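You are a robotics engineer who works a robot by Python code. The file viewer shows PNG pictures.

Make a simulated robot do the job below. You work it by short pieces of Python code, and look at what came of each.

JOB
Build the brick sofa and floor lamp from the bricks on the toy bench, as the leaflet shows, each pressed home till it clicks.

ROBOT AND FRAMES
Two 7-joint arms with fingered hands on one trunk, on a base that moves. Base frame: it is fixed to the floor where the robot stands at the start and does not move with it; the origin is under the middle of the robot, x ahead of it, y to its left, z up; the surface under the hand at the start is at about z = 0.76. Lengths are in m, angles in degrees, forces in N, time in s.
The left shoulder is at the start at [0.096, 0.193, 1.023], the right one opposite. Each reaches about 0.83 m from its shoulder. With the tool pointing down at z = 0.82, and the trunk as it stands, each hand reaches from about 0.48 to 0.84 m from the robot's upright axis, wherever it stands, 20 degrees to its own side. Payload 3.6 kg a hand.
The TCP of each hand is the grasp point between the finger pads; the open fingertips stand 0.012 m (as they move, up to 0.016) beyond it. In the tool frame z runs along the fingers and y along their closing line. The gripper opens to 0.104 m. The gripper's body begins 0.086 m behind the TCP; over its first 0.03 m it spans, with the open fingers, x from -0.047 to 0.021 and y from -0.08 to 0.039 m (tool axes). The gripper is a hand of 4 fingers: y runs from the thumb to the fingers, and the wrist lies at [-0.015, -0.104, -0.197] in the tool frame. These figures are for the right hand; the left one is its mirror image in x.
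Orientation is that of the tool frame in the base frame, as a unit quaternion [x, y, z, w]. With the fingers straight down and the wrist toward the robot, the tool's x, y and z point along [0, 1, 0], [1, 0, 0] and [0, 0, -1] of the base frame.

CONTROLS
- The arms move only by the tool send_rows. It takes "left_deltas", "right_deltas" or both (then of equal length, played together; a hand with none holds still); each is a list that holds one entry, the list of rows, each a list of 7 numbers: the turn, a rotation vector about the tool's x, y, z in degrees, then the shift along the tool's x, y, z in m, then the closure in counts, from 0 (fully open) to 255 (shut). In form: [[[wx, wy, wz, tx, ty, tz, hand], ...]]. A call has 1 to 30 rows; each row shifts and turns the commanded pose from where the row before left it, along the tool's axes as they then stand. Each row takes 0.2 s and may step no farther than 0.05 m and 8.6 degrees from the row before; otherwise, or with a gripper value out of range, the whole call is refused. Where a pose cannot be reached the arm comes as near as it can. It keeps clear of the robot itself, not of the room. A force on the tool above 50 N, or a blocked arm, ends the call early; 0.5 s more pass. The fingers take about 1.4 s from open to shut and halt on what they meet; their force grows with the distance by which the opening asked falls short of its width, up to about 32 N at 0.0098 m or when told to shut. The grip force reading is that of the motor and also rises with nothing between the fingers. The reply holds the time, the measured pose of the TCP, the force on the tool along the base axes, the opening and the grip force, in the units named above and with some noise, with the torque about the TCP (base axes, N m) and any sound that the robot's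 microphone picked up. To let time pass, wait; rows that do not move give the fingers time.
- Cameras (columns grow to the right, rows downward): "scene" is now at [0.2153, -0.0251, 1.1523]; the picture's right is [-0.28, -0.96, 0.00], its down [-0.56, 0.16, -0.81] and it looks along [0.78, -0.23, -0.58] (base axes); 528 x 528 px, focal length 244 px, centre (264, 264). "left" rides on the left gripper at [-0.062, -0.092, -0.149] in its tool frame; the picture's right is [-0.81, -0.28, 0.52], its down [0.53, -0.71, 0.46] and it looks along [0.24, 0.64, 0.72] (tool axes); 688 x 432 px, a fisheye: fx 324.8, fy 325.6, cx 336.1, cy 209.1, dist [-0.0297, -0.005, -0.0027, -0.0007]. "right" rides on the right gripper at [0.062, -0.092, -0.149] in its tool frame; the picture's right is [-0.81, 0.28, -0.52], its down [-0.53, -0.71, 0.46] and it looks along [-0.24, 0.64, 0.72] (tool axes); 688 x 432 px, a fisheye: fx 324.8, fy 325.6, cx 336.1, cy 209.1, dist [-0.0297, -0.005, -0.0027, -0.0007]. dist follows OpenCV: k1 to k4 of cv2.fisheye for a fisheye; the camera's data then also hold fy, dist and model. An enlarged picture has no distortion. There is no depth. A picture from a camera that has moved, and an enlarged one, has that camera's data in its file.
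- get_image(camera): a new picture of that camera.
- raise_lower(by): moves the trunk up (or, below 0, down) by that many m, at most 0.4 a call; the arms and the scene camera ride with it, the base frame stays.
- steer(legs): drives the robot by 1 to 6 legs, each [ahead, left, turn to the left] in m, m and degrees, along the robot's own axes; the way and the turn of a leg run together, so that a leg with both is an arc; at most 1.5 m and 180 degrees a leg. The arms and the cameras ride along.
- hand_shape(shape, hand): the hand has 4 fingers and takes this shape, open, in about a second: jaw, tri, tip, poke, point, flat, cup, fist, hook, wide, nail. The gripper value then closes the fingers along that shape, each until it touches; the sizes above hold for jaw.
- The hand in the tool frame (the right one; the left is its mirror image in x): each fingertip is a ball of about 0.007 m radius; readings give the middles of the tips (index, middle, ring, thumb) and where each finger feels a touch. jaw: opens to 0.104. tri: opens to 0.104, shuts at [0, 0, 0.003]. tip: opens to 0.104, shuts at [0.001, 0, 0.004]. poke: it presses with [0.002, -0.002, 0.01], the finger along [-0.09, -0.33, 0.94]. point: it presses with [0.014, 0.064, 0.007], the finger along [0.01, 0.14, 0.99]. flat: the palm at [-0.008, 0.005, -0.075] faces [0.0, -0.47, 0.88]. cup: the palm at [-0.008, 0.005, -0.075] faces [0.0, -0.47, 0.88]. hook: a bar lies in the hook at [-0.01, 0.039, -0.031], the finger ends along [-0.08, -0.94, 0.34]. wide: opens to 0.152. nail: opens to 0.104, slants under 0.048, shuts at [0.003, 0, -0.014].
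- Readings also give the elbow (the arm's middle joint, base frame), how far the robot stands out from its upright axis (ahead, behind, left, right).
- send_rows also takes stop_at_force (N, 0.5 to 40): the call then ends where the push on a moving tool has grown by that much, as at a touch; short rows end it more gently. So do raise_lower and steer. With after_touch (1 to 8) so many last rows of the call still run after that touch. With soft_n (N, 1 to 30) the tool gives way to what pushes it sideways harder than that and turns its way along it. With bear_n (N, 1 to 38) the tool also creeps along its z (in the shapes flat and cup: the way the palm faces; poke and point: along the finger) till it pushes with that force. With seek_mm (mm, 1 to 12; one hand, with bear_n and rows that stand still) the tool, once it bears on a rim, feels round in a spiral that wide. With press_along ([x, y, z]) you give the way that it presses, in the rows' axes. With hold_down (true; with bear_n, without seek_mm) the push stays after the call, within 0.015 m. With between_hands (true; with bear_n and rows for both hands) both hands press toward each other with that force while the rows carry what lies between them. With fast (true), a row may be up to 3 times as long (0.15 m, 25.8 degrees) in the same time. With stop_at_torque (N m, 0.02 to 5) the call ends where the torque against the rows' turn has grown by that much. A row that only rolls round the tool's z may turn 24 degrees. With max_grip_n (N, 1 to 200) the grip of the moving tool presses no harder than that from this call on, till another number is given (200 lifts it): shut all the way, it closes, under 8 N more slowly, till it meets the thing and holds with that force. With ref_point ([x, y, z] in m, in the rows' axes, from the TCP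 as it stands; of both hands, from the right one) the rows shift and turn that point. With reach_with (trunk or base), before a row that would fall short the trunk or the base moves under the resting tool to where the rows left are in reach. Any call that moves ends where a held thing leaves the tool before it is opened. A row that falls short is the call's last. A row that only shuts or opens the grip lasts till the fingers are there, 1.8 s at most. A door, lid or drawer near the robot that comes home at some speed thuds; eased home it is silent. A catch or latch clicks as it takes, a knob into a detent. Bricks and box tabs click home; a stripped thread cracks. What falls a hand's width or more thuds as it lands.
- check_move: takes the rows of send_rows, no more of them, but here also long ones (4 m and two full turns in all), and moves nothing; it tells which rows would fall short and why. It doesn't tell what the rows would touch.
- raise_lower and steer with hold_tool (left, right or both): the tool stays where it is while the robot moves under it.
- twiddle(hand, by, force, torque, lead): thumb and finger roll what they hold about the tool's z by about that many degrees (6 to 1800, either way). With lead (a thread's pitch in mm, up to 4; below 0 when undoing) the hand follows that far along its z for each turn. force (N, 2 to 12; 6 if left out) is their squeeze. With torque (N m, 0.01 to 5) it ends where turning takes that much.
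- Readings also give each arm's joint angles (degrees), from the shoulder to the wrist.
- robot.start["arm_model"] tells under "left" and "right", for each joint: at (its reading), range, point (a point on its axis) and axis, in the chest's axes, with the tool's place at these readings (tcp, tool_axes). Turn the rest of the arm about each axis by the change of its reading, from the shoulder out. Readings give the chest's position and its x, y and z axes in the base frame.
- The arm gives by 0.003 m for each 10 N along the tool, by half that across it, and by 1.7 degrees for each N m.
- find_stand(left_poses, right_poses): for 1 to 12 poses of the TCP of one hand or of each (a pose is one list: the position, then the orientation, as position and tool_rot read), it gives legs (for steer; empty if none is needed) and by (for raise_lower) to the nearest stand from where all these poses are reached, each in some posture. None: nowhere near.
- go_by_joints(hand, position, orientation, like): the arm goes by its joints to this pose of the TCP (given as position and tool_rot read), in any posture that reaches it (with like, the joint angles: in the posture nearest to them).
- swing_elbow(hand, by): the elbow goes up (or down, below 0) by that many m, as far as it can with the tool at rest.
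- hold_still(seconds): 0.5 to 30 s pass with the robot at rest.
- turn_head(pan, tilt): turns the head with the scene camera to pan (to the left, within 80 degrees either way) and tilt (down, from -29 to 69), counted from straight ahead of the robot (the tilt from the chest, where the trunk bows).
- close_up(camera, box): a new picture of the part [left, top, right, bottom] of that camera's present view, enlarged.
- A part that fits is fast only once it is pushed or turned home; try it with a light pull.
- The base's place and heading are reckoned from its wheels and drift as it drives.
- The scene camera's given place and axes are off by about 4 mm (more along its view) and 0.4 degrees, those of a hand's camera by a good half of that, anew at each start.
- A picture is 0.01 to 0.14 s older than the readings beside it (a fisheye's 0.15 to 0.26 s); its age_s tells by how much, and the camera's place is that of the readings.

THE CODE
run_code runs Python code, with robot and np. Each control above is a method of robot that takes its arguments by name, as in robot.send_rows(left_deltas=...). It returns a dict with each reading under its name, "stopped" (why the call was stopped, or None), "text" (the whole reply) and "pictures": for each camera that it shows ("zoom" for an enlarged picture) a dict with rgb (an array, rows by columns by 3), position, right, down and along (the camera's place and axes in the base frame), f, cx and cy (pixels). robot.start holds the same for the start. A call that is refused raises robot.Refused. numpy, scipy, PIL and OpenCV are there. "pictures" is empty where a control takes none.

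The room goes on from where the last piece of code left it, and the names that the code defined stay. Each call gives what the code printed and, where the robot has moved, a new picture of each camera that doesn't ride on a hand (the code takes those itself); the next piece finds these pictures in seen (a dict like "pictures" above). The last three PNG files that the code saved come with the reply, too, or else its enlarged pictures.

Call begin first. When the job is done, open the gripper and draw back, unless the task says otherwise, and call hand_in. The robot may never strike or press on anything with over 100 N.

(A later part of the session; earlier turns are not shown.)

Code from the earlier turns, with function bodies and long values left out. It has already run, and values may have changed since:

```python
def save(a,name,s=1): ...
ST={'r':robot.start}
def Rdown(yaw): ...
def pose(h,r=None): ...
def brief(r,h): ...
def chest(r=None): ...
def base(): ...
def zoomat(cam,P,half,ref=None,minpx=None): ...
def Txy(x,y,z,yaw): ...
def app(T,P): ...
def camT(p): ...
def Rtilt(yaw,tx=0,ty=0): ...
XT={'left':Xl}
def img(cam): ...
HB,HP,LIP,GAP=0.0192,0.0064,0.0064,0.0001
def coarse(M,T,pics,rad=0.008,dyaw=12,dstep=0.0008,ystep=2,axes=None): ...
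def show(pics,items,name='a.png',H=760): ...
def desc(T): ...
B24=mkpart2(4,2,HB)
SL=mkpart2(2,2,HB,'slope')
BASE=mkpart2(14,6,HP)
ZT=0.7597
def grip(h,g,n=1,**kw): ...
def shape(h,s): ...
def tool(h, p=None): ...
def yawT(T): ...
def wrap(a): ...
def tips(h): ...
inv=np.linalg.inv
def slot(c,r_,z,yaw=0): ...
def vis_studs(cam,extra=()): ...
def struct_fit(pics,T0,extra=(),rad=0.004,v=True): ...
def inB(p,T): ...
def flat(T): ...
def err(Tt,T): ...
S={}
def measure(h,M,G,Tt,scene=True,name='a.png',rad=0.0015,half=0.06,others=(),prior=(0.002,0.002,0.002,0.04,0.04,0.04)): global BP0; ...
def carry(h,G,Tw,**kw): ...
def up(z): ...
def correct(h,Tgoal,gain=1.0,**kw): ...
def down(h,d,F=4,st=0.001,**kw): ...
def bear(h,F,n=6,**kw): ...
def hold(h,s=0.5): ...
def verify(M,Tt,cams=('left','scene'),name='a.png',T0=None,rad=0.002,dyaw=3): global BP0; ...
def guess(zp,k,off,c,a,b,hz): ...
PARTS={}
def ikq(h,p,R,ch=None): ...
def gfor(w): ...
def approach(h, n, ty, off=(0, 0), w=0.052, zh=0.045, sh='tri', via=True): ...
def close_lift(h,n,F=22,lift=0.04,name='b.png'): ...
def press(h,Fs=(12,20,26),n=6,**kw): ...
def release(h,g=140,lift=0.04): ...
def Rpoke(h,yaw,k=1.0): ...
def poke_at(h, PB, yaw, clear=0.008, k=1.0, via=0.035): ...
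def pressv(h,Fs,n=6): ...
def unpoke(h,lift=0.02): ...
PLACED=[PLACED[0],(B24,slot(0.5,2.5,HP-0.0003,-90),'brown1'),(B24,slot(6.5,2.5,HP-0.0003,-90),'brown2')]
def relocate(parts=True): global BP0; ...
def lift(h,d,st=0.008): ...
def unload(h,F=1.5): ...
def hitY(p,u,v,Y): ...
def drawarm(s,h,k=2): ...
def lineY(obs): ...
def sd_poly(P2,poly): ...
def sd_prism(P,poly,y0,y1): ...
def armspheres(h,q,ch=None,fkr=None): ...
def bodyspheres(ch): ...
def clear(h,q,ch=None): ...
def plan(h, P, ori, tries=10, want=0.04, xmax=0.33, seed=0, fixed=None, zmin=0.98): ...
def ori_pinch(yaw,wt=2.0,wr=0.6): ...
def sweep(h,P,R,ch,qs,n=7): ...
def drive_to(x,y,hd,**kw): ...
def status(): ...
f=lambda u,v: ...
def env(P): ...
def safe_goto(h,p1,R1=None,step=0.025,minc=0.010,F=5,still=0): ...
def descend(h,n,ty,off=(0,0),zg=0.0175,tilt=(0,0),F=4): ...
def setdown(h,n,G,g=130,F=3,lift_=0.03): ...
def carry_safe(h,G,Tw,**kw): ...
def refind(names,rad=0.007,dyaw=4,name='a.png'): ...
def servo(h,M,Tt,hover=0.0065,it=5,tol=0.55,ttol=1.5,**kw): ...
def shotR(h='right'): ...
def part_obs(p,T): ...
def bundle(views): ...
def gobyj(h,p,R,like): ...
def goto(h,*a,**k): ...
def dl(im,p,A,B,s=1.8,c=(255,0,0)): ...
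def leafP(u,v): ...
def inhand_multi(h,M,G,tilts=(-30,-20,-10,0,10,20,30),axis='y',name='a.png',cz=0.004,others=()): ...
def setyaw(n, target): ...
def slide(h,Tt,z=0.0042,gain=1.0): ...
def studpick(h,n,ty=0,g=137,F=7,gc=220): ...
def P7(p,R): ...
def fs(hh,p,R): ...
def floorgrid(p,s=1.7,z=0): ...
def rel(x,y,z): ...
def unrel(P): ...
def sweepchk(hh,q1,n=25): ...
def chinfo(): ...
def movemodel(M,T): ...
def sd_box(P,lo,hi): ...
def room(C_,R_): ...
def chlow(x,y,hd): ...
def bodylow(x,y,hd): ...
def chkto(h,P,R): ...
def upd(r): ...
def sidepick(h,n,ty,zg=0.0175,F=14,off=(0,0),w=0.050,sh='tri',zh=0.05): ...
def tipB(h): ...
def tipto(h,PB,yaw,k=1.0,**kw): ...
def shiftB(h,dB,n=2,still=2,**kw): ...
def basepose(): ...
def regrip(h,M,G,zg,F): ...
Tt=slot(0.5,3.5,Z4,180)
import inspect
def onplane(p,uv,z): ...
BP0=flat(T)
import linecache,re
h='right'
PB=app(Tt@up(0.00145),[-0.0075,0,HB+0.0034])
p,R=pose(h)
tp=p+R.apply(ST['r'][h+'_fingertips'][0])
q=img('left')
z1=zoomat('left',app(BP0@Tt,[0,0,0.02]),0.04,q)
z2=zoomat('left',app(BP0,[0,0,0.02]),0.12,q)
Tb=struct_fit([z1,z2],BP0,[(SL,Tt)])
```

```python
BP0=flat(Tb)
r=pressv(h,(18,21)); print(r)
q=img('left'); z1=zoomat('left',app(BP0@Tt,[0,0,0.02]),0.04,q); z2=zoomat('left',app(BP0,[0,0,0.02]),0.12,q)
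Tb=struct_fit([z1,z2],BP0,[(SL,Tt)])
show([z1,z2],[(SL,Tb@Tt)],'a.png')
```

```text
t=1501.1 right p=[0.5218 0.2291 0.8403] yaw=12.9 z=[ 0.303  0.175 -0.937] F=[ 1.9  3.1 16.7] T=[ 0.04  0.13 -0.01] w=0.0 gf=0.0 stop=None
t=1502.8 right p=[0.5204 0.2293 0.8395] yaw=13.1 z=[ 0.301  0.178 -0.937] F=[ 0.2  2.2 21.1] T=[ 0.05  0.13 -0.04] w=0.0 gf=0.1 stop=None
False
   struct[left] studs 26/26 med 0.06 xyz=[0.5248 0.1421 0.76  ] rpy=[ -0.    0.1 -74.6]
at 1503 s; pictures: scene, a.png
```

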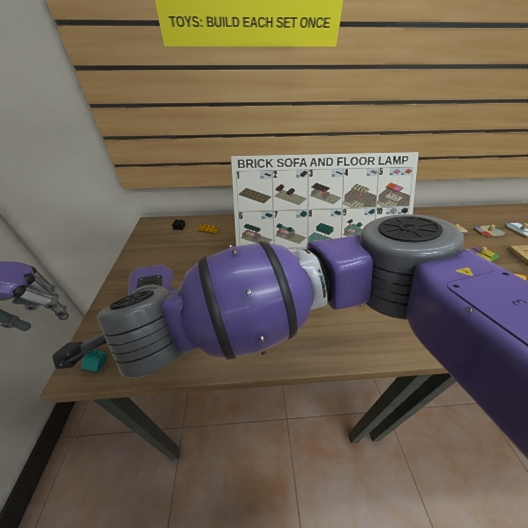

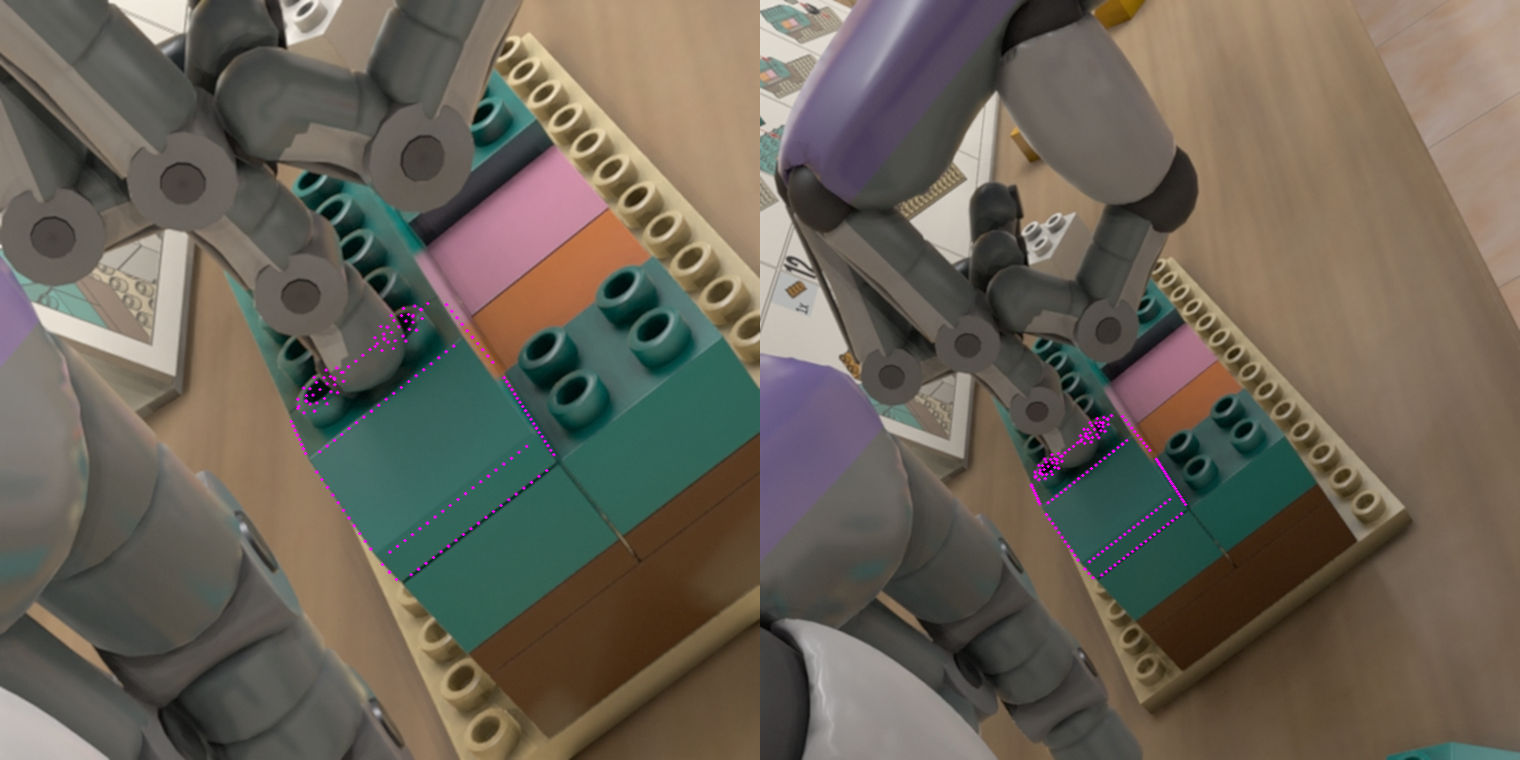

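```python
r=pressv(h,(25,29)); print(r)
q=img('left'); z1=zoomat('left',app(BP0@Tt,[0,0,0.015]),0.03,q); z2=zoomat('left',app(BP0,[0,0,0.02]),0.12,q)
Tb=struct_fit([z1,z2],BP0,[(SL,Tt)])
show([z1,z2],[],'a.png')
```

```text
t=1504.5 right p=[0.5176 0.2296 0.84  ] yaw=13.1 z=[ 0.305  0.181 -0.935] F=[-6.3 -0.5 24.7] T=[ 0.03  0.12 -0.01] w=0.0 gf=0.1 stop=None
   > heard: click
True
   struct[left] studs 33/33 med 0.06 xyz=[0.5244 0.1411 0.761 ] rpy=[  0.1  -0.  -74.6]
at 1505 s; pictures: scene, a.png
```

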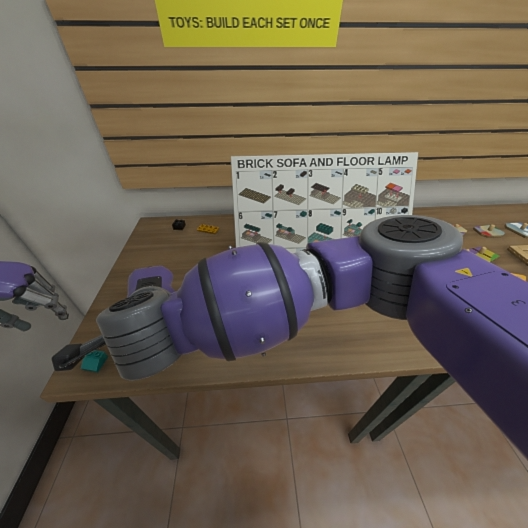

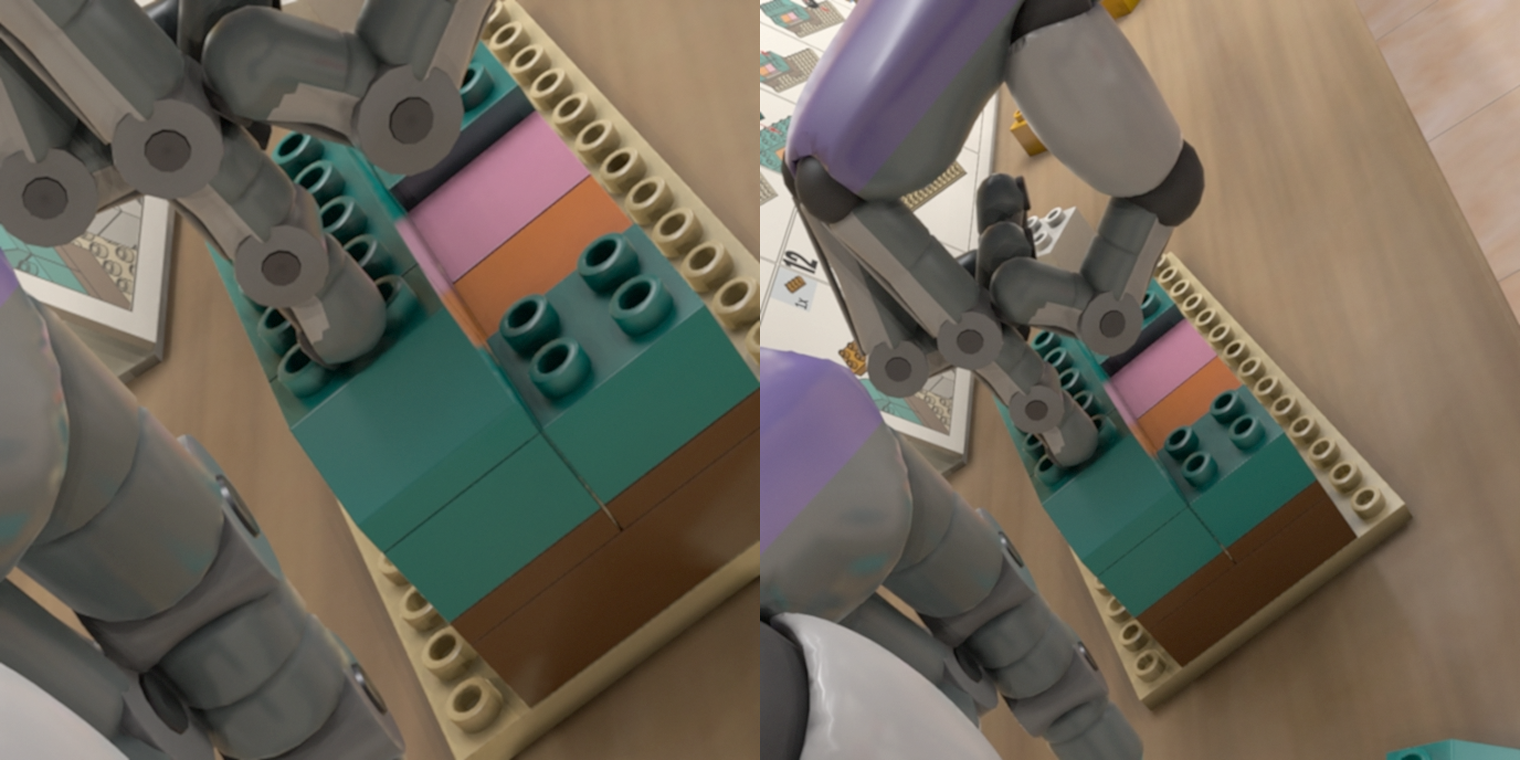

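```python
unpoke(h,0.03)
p,R=pose(h); goto(h,p+[0,0,0.04],Rdown(8),v=False)
V=verify(SL,Tt,cams=('left','scene'))
print([n for m,t,n in PLACED], list(PARTS))
```

```text
t=1506.0 right p=[0.5207 0.2272 0.8422] yaw=13.0 z=[ 0.298  0.164 -0.94 ] F=[1.6 1.1 3. ] T=[-0.01 -0.05  0.01] w=0.0 gf=0.0 stop=None
t=1507.3 right p=[0.5198 0.2281 0.8479] yaw=13.1 z=[ 0.298  0.164 -0.94 ] F=[ 0.6  1.1 -0.3] T=[-0.02  0.    0.01] w=0.0 gf=0.1 stop=None
t=1508.4 right p=[0.52   0.2267 0.8697] yaw=13.1 z=[ 0.298  0.164 -0.94 ] F=[-0.1 -0.  -0.4] T=[-0.    0.01  0.01] w=0.0 gf=0.1 stop=None
   !! too few studs 0
   !! too few studs 0
Traceback (most recent call last):
  File "code215", line 3, in <module>
    V=verify(SL,Tt,cams=('left','scene'))
  File "code34", line 19, in verify
    BP0=flat(Tb); Tp=T.copy()
             ^^
UnboundLocalError: cannot access local variable 'Tb' where it is not associated with a value
at 1509 s; pictures: scene, 2571_zoom.png, 2573_zoom.png, 2574_zoom.png
```

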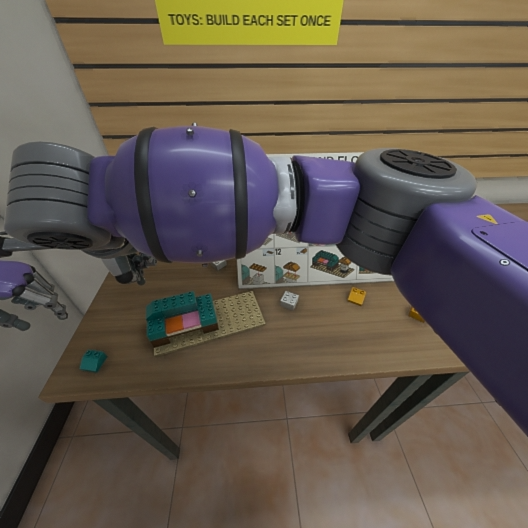

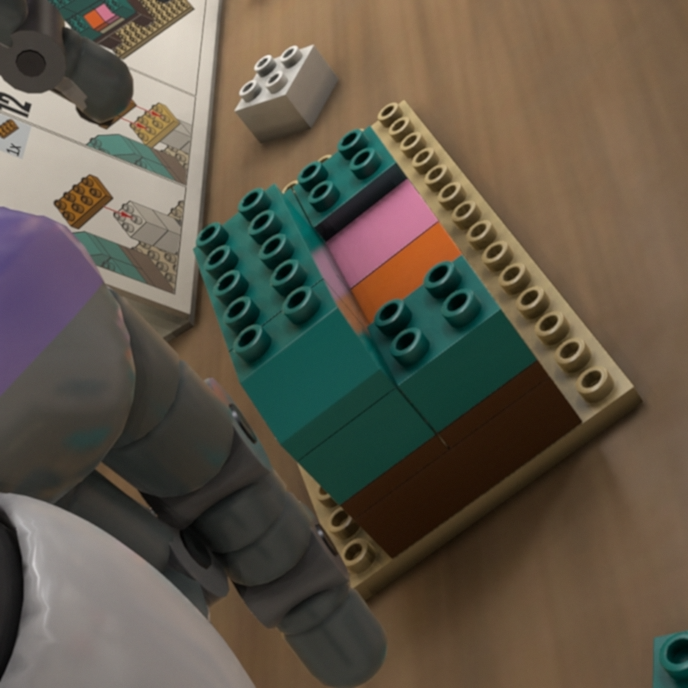

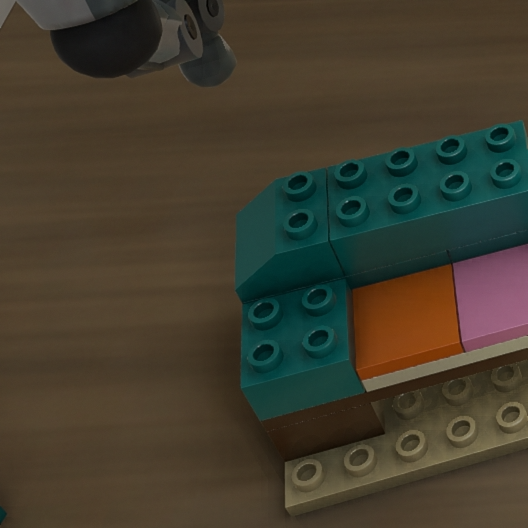

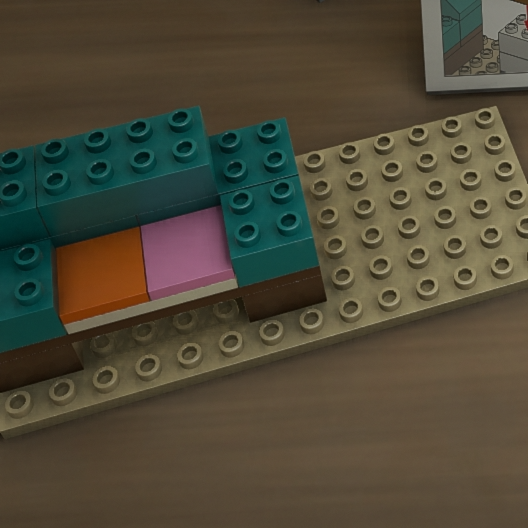

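```python
def findbase(rad=0.014,dyaw=8,name=None):
    global BP0
    q=img('scene'); s2=zoomat('scene',app(BP0,[0,0,0.01]),0.14,q)
    T,sc=coarse(BASE,BP0,[s2],rad,dyaw,0.001,1); T1=struct_fit([s2],T)
    assert T1 is not None
    T1=flat(T1); print('   base moved',desc(inv(BP0)@T1),' now',desc(T1)); BP0=T1
    if name: show([s2],[(BASE,BP0)],name)
    return s2
findbase(name='b.png')
V=verify(SL,Tt,cams=('left','scene'))
print([n for m,t,n in PLACED], list(PARTS))
```

```text
struct[scene] studs 64/64 med 0.06 xyz=[0.5339 0.1383 0.7598] rpy=[  0.    0.  -75.9]
   base moved xyz=[0.0061 0.0077 0.    ] rpy=[ 0.   0.  -1.3]  now xyz=[0.5339 0.1383 0.7597] rpy=[  0.    0.  -75.9]
   struct[left] studs 45/45 med 0.03 xyz=[0.5324 0.1389 0.7614] rpy=[  0.    0.  -76.1]
   struct[scene] studs 74/74 med 0.06 xyz=[0.5338 0.1383 0.7599] rpy=[ -0.1   0.1 -75.9]
  fit inl/edges/studs [(93, 195, 2), (140, 242, 2)]
   VERIFY [-0.12 -0.16  0.02 -0.38  0.29 -0.28]
['base', 'brown1', 'brown2', 'bplate1', 'bplate2', 'cream', 'orange', 'pink', 'teal3', 'teal1', 'tealA', 'tealB', 'teal2'] ['white1', 'black', 'amberP', 'white2', 'amber1', 'amber2', 'tslope1', 'tslope2']
at 1509 s; pictures: b.png, a.png
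```

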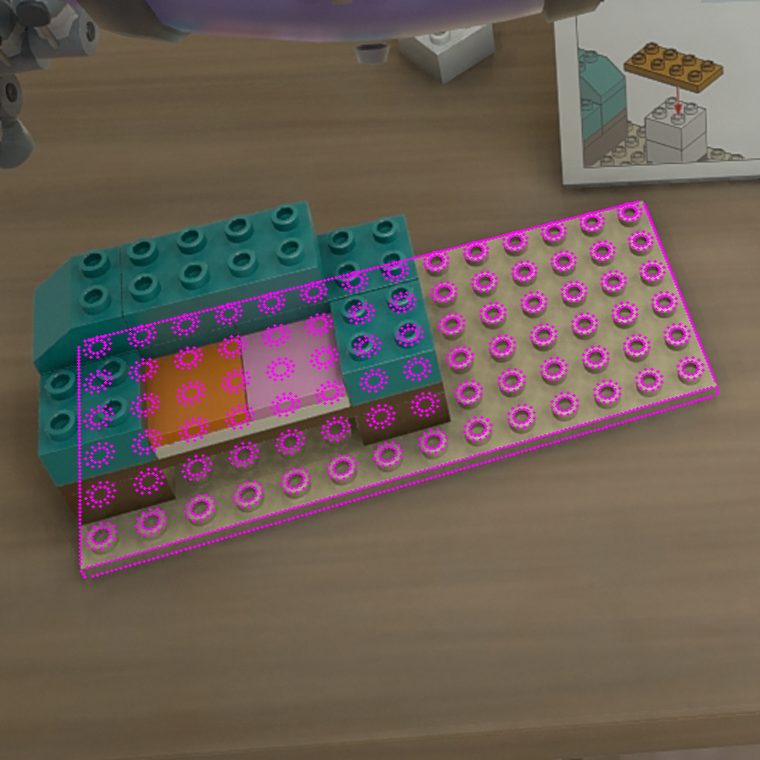

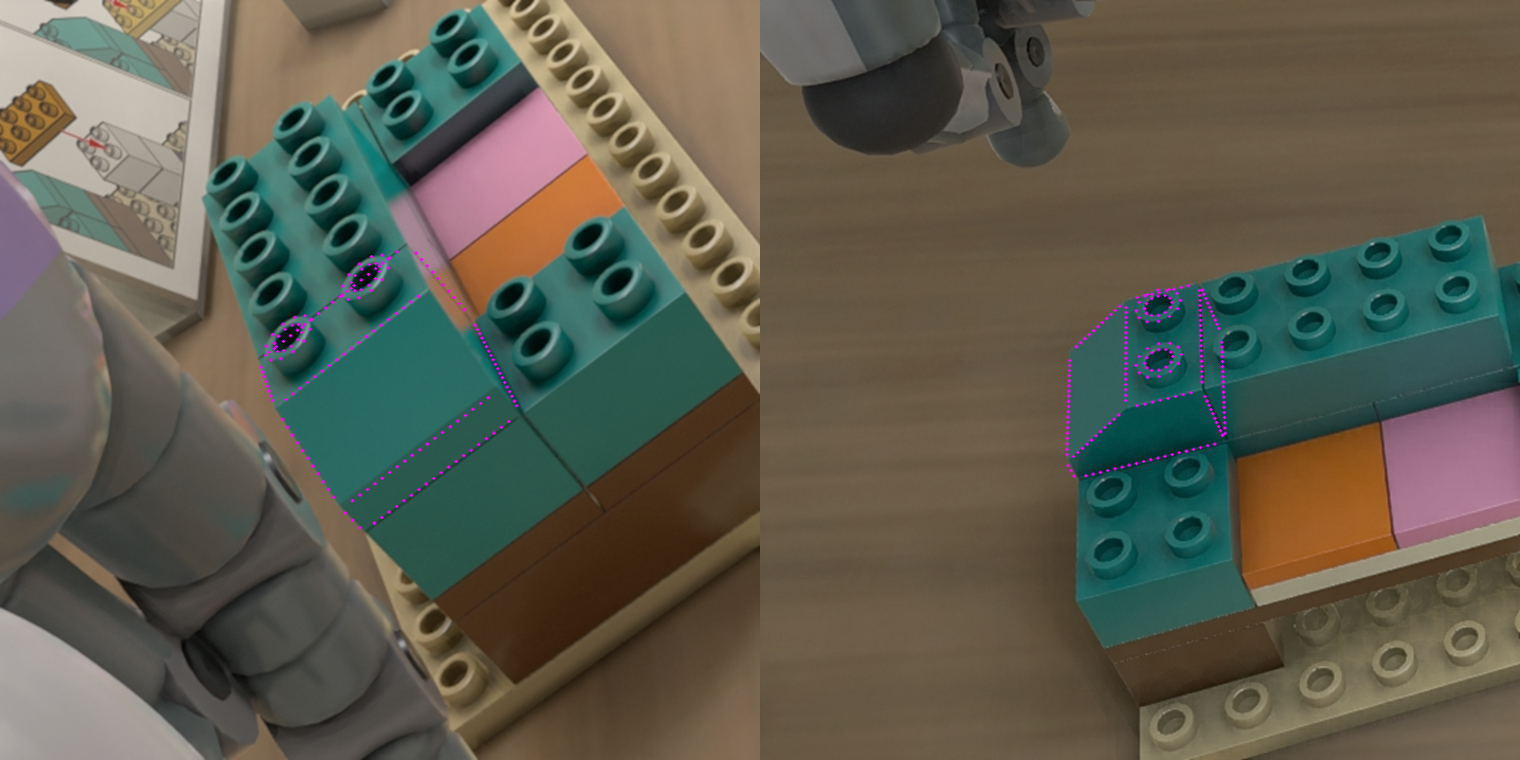

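```python
PLACED.append((SL,Tt,'tslope2')); PARTS.pop('tslope2')
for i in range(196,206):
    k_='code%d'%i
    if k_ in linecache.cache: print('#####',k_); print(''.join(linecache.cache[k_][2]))
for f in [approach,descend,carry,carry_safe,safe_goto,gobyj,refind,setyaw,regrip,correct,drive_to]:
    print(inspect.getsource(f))
```

```text
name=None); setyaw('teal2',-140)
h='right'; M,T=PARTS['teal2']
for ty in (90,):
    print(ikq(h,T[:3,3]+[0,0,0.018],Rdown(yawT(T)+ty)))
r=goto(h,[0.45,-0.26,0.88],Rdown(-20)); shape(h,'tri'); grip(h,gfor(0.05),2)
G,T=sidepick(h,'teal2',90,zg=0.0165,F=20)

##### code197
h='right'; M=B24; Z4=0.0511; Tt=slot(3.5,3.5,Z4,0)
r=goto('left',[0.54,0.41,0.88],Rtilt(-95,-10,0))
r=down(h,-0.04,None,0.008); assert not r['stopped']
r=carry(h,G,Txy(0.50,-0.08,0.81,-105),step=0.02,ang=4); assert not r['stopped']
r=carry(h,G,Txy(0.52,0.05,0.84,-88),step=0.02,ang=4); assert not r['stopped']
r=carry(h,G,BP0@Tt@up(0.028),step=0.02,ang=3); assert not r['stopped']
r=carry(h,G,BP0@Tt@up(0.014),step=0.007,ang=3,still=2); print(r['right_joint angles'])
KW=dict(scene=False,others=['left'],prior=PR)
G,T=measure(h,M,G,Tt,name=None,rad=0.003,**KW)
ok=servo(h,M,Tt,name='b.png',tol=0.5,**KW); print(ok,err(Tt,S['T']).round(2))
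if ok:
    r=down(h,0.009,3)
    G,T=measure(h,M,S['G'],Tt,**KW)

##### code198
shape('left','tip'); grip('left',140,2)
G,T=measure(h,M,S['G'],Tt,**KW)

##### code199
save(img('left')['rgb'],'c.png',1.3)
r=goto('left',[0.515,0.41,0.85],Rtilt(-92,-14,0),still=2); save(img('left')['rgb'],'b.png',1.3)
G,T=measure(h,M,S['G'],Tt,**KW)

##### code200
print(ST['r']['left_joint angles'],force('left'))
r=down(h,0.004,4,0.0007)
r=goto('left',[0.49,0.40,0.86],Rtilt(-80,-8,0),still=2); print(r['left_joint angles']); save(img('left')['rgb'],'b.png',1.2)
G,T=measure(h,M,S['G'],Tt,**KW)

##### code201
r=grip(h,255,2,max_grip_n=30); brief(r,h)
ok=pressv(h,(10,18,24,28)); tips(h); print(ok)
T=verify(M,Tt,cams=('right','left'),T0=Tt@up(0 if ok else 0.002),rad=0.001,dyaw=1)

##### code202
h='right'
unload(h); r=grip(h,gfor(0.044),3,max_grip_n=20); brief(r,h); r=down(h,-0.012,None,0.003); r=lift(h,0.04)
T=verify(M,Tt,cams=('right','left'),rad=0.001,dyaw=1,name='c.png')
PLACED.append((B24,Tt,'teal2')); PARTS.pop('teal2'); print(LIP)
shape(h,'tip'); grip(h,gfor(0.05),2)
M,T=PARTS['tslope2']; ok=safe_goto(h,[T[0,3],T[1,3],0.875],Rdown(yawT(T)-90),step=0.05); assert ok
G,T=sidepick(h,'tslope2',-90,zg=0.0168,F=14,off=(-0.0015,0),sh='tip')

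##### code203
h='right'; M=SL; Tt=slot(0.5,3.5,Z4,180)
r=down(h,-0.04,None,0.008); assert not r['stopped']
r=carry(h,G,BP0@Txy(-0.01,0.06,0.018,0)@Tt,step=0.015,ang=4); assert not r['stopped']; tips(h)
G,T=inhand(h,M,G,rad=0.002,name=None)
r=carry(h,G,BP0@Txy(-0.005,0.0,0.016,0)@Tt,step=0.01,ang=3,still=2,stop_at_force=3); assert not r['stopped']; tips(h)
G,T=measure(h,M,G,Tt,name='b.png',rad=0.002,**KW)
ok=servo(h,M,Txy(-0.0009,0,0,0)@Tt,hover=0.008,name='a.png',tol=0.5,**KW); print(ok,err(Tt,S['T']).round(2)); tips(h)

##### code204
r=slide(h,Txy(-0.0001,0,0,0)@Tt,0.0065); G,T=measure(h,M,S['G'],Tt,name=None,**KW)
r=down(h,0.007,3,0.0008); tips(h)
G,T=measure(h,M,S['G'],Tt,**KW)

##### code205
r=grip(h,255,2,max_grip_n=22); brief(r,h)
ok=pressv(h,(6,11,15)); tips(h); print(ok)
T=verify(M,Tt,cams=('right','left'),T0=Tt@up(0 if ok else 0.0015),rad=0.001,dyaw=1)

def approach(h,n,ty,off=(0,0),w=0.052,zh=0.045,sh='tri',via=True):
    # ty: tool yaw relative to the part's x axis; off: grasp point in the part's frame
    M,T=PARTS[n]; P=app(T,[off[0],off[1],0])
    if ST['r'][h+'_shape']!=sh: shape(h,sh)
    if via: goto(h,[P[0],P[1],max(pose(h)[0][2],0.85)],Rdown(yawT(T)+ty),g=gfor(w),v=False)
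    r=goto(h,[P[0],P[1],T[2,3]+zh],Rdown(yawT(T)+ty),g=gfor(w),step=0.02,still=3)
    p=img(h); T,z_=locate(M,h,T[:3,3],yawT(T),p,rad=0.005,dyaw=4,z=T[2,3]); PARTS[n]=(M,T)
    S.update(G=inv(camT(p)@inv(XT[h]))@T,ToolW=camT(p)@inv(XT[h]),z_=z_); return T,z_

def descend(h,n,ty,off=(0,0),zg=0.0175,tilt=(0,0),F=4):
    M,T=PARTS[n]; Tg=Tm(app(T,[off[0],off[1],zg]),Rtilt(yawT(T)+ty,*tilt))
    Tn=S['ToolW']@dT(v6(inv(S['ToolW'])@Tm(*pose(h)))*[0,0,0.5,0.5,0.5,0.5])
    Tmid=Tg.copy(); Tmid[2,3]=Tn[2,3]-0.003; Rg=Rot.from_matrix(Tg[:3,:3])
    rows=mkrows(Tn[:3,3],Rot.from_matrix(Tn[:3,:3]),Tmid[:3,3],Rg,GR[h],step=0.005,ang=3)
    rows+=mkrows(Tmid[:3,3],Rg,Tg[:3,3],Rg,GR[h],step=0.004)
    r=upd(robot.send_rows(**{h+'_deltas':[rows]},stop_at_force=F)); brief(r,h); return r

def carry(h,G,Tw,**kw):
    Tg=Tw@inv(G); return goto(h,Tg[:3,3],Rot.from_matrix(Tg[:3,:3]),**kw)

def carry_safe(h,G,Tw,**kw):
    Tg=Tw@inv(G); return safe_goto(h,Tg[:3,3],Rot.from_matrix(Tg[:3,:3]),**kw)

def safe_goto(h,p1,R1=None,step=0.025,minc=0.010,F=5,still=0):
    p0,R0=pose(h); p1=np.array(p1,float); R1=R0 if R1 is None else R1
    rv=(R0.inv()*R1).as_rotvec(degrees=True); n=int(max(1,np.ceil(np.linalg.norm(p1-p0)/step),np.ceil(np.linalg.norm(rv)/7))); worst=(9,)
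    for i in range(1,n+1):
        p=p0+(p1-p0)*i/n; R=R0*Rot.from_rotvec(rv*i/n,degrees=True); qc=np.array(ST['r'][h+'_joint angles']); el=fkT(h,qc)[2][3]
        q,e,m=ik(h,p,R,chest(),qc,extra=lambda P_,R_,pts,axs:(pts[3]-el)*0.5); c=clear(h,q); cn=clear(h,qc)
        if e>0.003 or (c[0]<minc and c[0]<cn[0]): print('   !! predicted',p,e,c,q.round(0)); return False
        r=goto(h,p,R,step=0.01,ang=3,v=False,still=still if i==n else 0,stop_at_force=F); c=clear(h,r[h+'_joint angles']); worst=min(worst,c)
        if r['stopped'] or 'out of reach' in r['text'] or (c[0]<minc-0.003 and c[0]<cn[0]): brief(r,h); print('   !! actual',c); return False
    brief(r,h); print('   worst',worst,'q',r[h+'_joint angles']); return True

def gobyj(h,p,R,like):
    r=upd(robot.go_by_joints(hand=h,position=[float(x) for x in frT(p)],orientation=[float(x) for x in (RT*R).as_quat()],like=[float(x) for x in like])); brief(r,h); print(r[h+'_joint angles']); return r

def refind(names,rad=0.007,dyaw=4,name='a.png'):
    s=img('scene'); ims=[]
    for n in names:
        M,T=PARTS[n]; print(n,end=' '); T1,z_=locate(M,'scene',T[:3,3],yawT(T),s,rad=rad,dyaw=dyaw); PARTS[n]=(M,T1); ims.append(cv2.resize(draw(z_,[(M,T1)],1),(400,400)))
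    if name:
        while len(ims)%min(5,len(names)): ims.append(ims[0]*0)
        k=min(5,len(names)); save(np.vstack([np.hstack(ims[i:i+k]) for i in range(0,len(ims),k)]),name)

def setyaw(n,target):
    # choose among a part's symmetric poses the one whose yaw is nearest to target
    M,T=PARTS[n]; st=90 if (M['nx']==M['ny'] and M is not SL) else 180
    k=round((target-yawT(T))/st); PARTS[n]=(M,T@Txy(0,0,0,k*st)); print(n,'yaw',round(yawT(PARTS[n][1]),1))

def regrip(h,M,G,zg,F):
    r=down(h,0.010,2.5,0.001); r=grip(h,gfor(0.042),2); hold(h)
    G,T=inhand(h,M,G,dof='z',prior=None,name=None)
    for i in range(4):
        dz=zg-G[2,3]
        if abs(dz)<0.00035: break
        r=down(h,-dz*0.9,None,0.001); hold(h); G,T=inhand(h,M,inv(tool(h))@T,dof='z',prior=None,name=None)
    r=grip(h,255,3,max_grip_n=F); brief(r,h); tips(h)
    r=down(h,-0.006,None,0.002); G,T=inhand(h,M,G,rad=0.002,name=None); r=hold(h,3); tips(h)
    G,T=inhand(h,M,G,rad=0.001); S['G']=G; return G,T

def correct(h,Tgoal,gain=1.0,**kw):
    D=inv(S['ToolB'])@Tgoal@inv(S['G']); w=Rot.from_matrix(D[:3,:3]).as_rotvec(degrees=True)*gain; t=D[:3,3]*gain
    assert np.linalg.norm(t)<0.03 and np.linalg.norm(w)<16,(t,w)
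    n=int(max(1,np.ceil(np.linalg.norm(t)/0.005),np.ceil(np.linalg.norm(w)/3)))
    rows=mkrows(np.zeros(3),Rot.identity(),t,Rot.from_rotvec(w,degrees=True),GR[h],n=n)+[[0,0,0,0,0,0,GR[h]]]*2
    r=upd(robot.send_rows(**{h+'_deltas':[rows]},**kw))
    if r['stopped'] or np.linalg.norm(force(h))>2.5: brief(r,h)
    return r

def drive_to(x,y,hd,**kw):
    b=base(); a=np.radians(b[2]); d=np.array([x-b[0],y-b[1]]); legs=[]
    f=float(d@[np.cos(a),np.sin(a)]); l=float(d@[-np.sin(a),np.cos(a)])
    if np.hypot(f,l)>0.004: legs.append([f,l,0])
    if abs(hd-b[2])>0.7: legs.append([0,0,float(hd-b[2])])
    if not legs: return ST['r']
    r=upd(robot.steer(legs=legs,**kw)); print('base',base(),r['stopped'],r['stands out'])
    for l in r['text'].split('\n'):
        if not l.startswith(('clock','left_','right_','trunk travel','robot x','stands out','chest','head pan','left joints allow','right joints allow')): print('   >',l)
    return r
at 1509 s; pictures: none, as the robot has not moved
```

```python
print(ST['r']['trunk travel left (down, up)'], base(), chest())
refind(['tslope1','white1','amber1'])
```

```text
[-0.319, 0.217] [0.015  0.0513 0.    ] (array([0.0862, 0.0529, 1.0975]), array([[ 0.8347, -0.002 ,  0.5507],
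       [ 0.0016,  1.    ,  0.0012],
       [-0.5507, -0.0001,  0.8347]]))
tslope1   fit inl/edges/studs [(158, 229, 2)]
   xyz=[0.4572 0.3445 0.7597] rpy=[  0.    0.  166.3] 22.3
white1   fit inl/edges/studs [(192, 222, 4)]
   xyz=[ 0.5689 -0.0409  0.7597] rpy=[   0.     0.  -119.7] 22.8
amber1   fit inl/edges/studs [(56, 150, 2)]
   xyz=[ 0.5685 -0.1987  0.7597] rpy=[  0.   0. 147.] 24.4
at 1509 s; pictures: a.png
```

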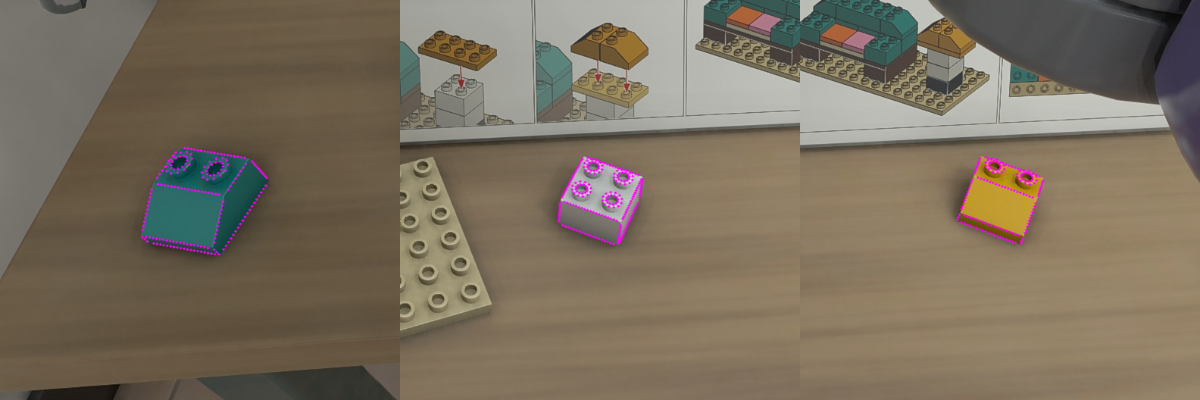

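```python
h='right'
shape(h,'tri'); grip(h,gfor(0.05),2)
Tk=slot(3.5,3.5,0.0511,0); P=app(BP0@Tk,[0,0,0]); yw=yawT(BP0)+90
r=goto(h,P+[0,0,0.055],Rdown(yw),still=3)
p=img(h); z1=zoomat(h,app(BP0,[-0.04,0,0.03]),0.09,p); Tb=struct_fit([z1],BP0)
ToolW=camT(p)@inv(XT[h]); print('tool in brick',desc(inv(Tb@Tk)@ToolW))
show([z1],[(B24,Tb@Tk)],'a.png')
```

```text
t=1513.1 right p=[0.538  0.1862 0.8645] yaw=14.0 z=[-0.003 -0.001 -1.   ] F=[-0.1 -0.  -0.2] T=[0.04 0.02 0.  ] w=0.0496 gf=0.0 stop=None
   struct[right] studs 39/39 med 0.04 xyz=[0.534  0.1397 0.7595] rpy=[ -0.    0.  -75.8]
tool in brick xyz=[ 0.0026 -0.0004  0.0544] rpy=[-179.9   -0.   179.8]
at 1513 s; pictures: scene, a.png
```

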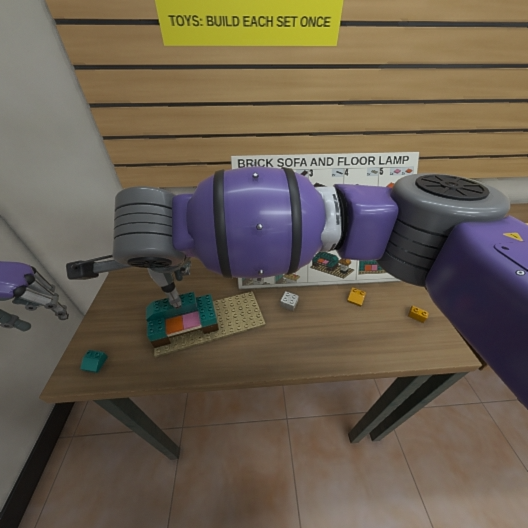

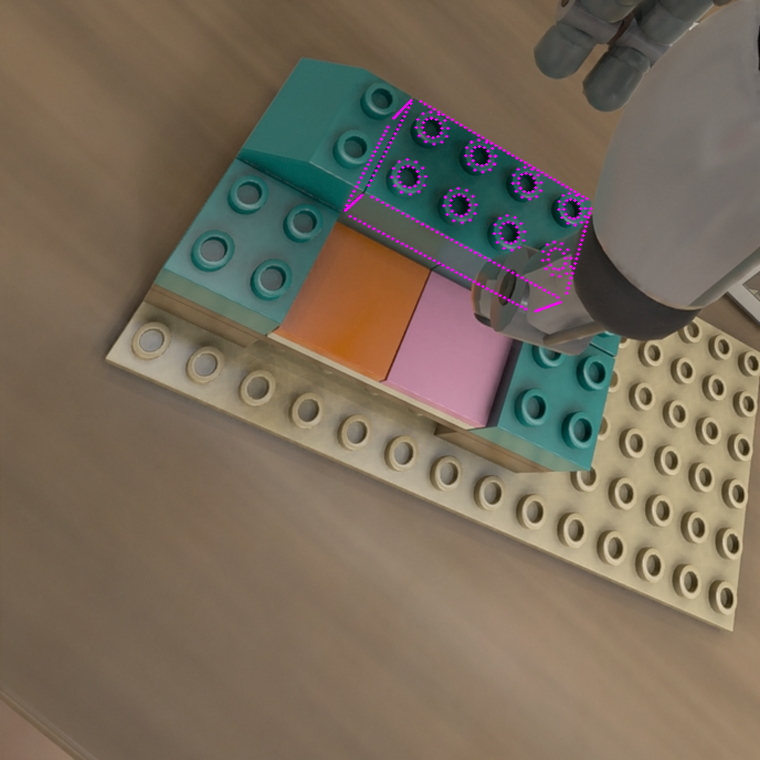

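```python
r=down(h,0.040,3,0.004); assert not r['stopped']
r=grip(h,255,3,max_grip_n=10); brief(r,h); tips(h)
Gb=inv(tool(h))@BP0
goal=Txy(0.503,0.156,ZT+0.0003,-84)
r=carry(h,Gb,goal,step=0.003,ang=0.8,still=2,stop_at_force=6)
brief(r,h)
if not r['stopped']:
    S['allow_loss']=True; r=grip(h,gfor(0.048),3); S['allow_loss']=False; brief(r,h)
    r=down(h,-0.012,None,0.003); lift(h,0.05)
    BP0=flat(goal); findbase(name='a.png')
```

```text
t=1515.5 right p=[0.539  0.1865 0.827 ] yaw=14.0 z=[-0.001 -0.002 -1.   ] F=[ 0.3  1.2 -0.3] T=[-0.01 -0.02  0.05] w=0.0496 gf=0.1 stop=None
t=1517.5 right p=[0.539  0.1865 0.8269] yaw=14.0 z=[-0.003 -0.001 -1.   ] F=[-0.1 -0.   0.8] T=[-0.01 -0.03  0.01] w=0.0254 gf=9.9 stop=None
   tips [[8.8, 20.3, 4.1], [-7.9, 20.6, 3.8], [-24.6, -6.9, -62.5], [0.1, -21.6, 3.2]] touch [[0.0084, 0.0152, 0.0035], [-0.0082, 0.0143, 0.0042], None, [-0.0003, -0.017, 0.0028]]
t=1520.3 right p=[0.5162 0.2044 0.8265] yaw=6.0 z=[ 0.004  0.003 -1.   ] F=[-0.3 -0.8 -0.1] T=[-0.03  0.01  0.01] w=0.0257 gf=9.8 stop=None
t=1520.3 right p=[0.5162 0.2044 0.8265] yaw=6.0 z=[ 0.004  0.003 -1.   ] F=[-0.3 -0.8 -0.1] T=[-0.03  0.01  0.01] w=0.0257 gf=9.8 stop=None
t=1522.1 right p=[0.5162 0.2046 0.8265] yaw=6.0 z=[ 0.001  0.002 -1.   ] F=[-0.  -0.2  1. ] T=[-0.01 -0.02 -0.03] w=0.047 gf=0.1 stop=None
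t=1523.2 right p=[0.5145 0.2047 0.8386] yaw=6.0 z=[ 0.004  0.003 -1.   ] F=[ 0.7 -0.   0.1] T=[-0.01  0.02  0.  ] w=0.047 gf=0.1 stop=None
t=1525.1 right p=[0.5136 0.2039 0.8889] yaw=6.0 z=[ 0.004  0.003 -1.   ] F=[ 0.6 -0.6 -0.2] T=[-0.01  0.    0.02] w=0.0471 gf=0.1 stop=None
   struct[scene] studs 62/62 med 0.06 xyz=[0.5031 0.1561 0.7596] rpy=[  0.    0.  -83.8]
   base moved xyz=[-0.0001  0.0001  0.    ] rpy=[0.  0.  0.2]  now xyz=[0.5031 0.1561 0.7597] rpy=[  0.    0.  -83.8]
at 1525 s; pictures: scene, a.png
```

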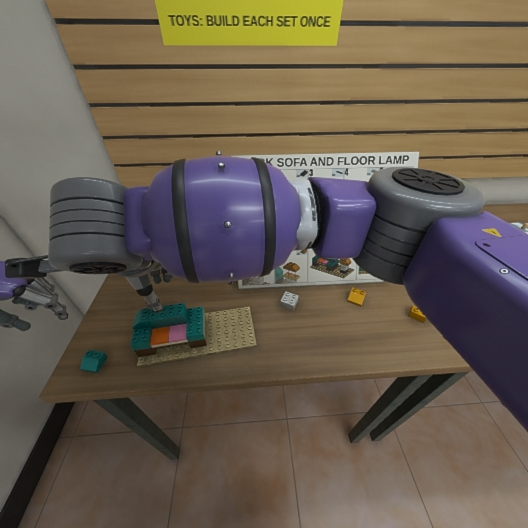

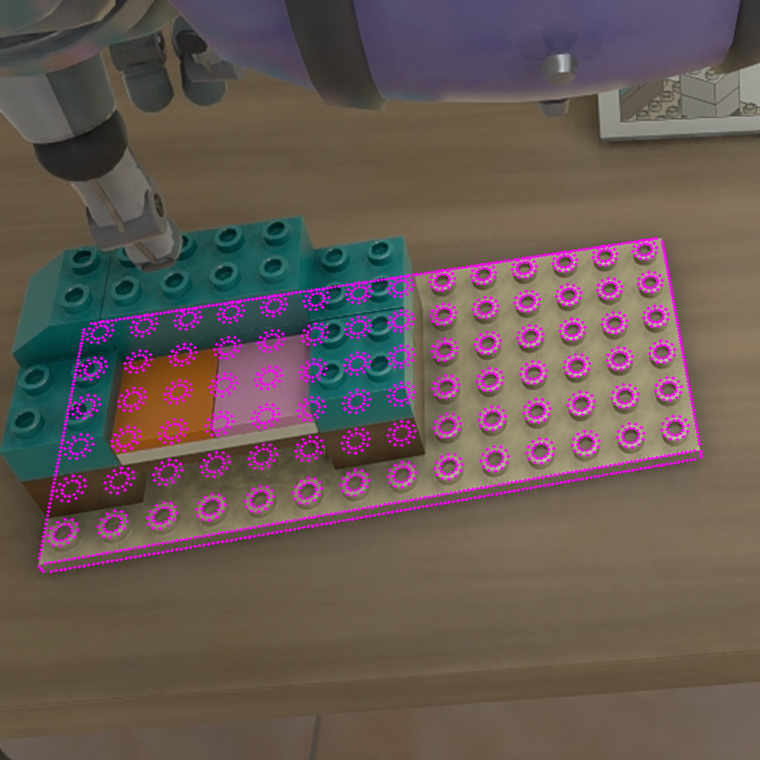

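```python
ok=safe_goto('right',[0.48,-0.06,0.89],Rtilt(50,0,0),step=0.05); print(ok)
M,T=PARTS['tslope1']; c0,Rc=chest(); b=base()
for bx,by in [(0.015,0.05),(0.08,0.05),(0.13,0.05),(0.13,0.0),(0.08,0.0),(0.18,0.05),(0.13,0.1)]:
    for dz in (0,0.06):
        ch=(c0+[bx-b[0],by-b[1],dz],Rc)
        q,e,m=ikq('left',T[:3,3]+[0,0,0.018],Rdown(-104),ch); q2,e2,m2=ikq('left',[0.519,0.158,0.83],Rdown(6),ch)
        print(bx,by,dz,q,e,m,clear('left',q,ch),'|',q2,e2,m2)
```

```text
t=1538.9 right p=[ 0.4805 -0.0603  0.8887] yaw=50.5 z=[ 0.005  0.005 -1.   ] F=[ 0.1 -0.5  0.8] T=[-0.01  0.02  0.  ] w=0.0471 gf=0.0 stop=None
   worst (0.128, 'fing', 'leaf') q [117.4, 61.4, -83.9, 126.9, 77.3, -56.6, 18.1]
True
0.015 0.05 0 [ 75.  65. -47.  93. 109. -85. -86.] 0.0 30 (0.046, 'fing', 'table') | [104.  44. -82. 125.  39. -90.  84.] 0.0 19
0.015 0.05 0.06 [ 70.  61. -47.  87. 105. -81. -91.] 0.0 34 (0.05, 'fing', 'table') | [ 85.  42. -71. 122.  26. -90.  77.] 0.0 22
0.08 0.05 0 [ 67.  78. -47. 108. 114. -75. -86.] 0.0 36 (0.05, 'fing', 'table') | [113.  47. -95. 139.  40. -93.  98.] 0.0 5
0.08 0.05 0.06 [ 62.  73. -49. 102. 109. -71. -90.] 0.0 42 (0.047, 'fing', 'table') | [ 86.  45. -79. 134.  24. -95.  87.] 0.0 10
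0.13 0.05 0 [ 69.  88. -58. 117. 118. -66. -89.] 0.0 27 (0.043, 'fing', 'table') | [116.  44. -99. 144.  43. -98. 106.] 0.0154 0
0.13 0.05 0.06 [ 56.  82. -52. 112. 113. -62. -92.] 0.0 32 (0.046, 'fing', 'table') | [  82.   46.  -81.  143.   19. -102.   91.] 0.0 1
0.13 0.0 0 [ 61.  92. -51. 110. 123. -69. -99.] 0.0 34 (0.045, 'fing', 'table') | [ 136.   53. -120.  144.   46.  -80.  104.] 0.0255 0
0.13 0.0 0.06 [  56.   86.  -53.  105.  119.  -65. -103.] 0.0 39 (0.046, 'fing', 'table') | [ 66.  55. -61. 144.  19. -95.  78.] 0.0071 0
0.08 0.0 0 [ 66.  81. -47. 100. 118. -78. -95.] 0.0 37 (0.047, 'fing', 'table') | [ 93.  57. -72. 141.  36. -94.  83.] 0.0 3
0.08 0.0 0.06 [  61.   76.  -49.   95.  114.  -74. -100.] 0.0 41 (0.044, 'fing', 'table') | [ 85.  56. -77. 137.  25. -87.  84.] 0.0 7
0.18 0.05 0 [ 61.  98. -58. 126. 121. -57. -94.] 0.0 18 (0.044, 'fing', 'table') | [ 141.   28. -122.  144.   58.  -86.  126.] 0.047 0
0.18 0.05 0.06 [ 63.  91. -67. 120. 115. -52. -96.] 0.0 24 (0.046, 'fing', 'table') | [ 113.   36. -116.  144.   31. -100.  120.] 0.0289 0
0.13 0.1 0 [ 67.  83. -53. 123. 111. -64. -77.] 0.0 21 (0.049, 'fing', 'table') | [ 119.   33. -102.  143.   43. -102.  116.] 0.0 1
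0.13 0.1 0.06 [ 59.  77. -53. 117. 105. -61. -81.] 0.0 27 (0.047, 'fing', 'table') | [  93.   35.  -92.  139.   23. -106.  102.] 0.0 5
at 1539 s; pictures: scene
```

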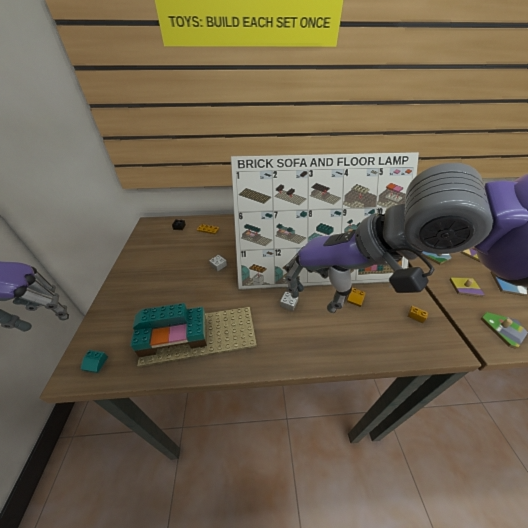

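```python
h='left'; M,T=PARTS['tslope1']
grip(h,gfor(0.05),2)
ok=safe_goto(h,[T[0,3],T[1,3],0.85],Rdown(yawT(T)+90),step=0.03); assert ok
T,z_=approach(h,'tslope1',90,off=(-0.0015,0),w=0.05,zh=0.05,sh='tip')
print(ST['r']['left_joint angles'])
save(img('left')['rgb'],'b.png',1.2); show([z_],[(M,T)],'a.png',H=600)
```

```text
t=1544.2 left p=[0.4584 0.344  0.8507] yaw=-104.0 z=[ 0.002 -0.004 -1.   ] F=[-0.1  0.5  0.7] T=[ 0.04  0.03 -0.02] w=0.0497 gf=0.1 stop=None
   worst (0.119, 'fing', 'table') q [81.5, 66.7, -43.2, 96.3, 112.2, -92.2, -78.4]
t=1545.8 left p=[0.4567 0.3449 0.8085] yaw=-103.5 z=[-0.007  0.005 -1.   ] F=[-0.9  0.9 -0.4] T=[ 0.01  0.   -0.03] w=0.0497 gf=0.0 stop=None
  fit inl/edges/studs [(131, 229, 0)]
   xyz=[0.458  0.345  0.7597] rpy=[  0.    0.  166.9] 20.3
[77.1, 65.7, -44.4, 94.8, 109.4, -88.6, -81.4]
at 1546 s; pictures: scene, b.png, a.png
```

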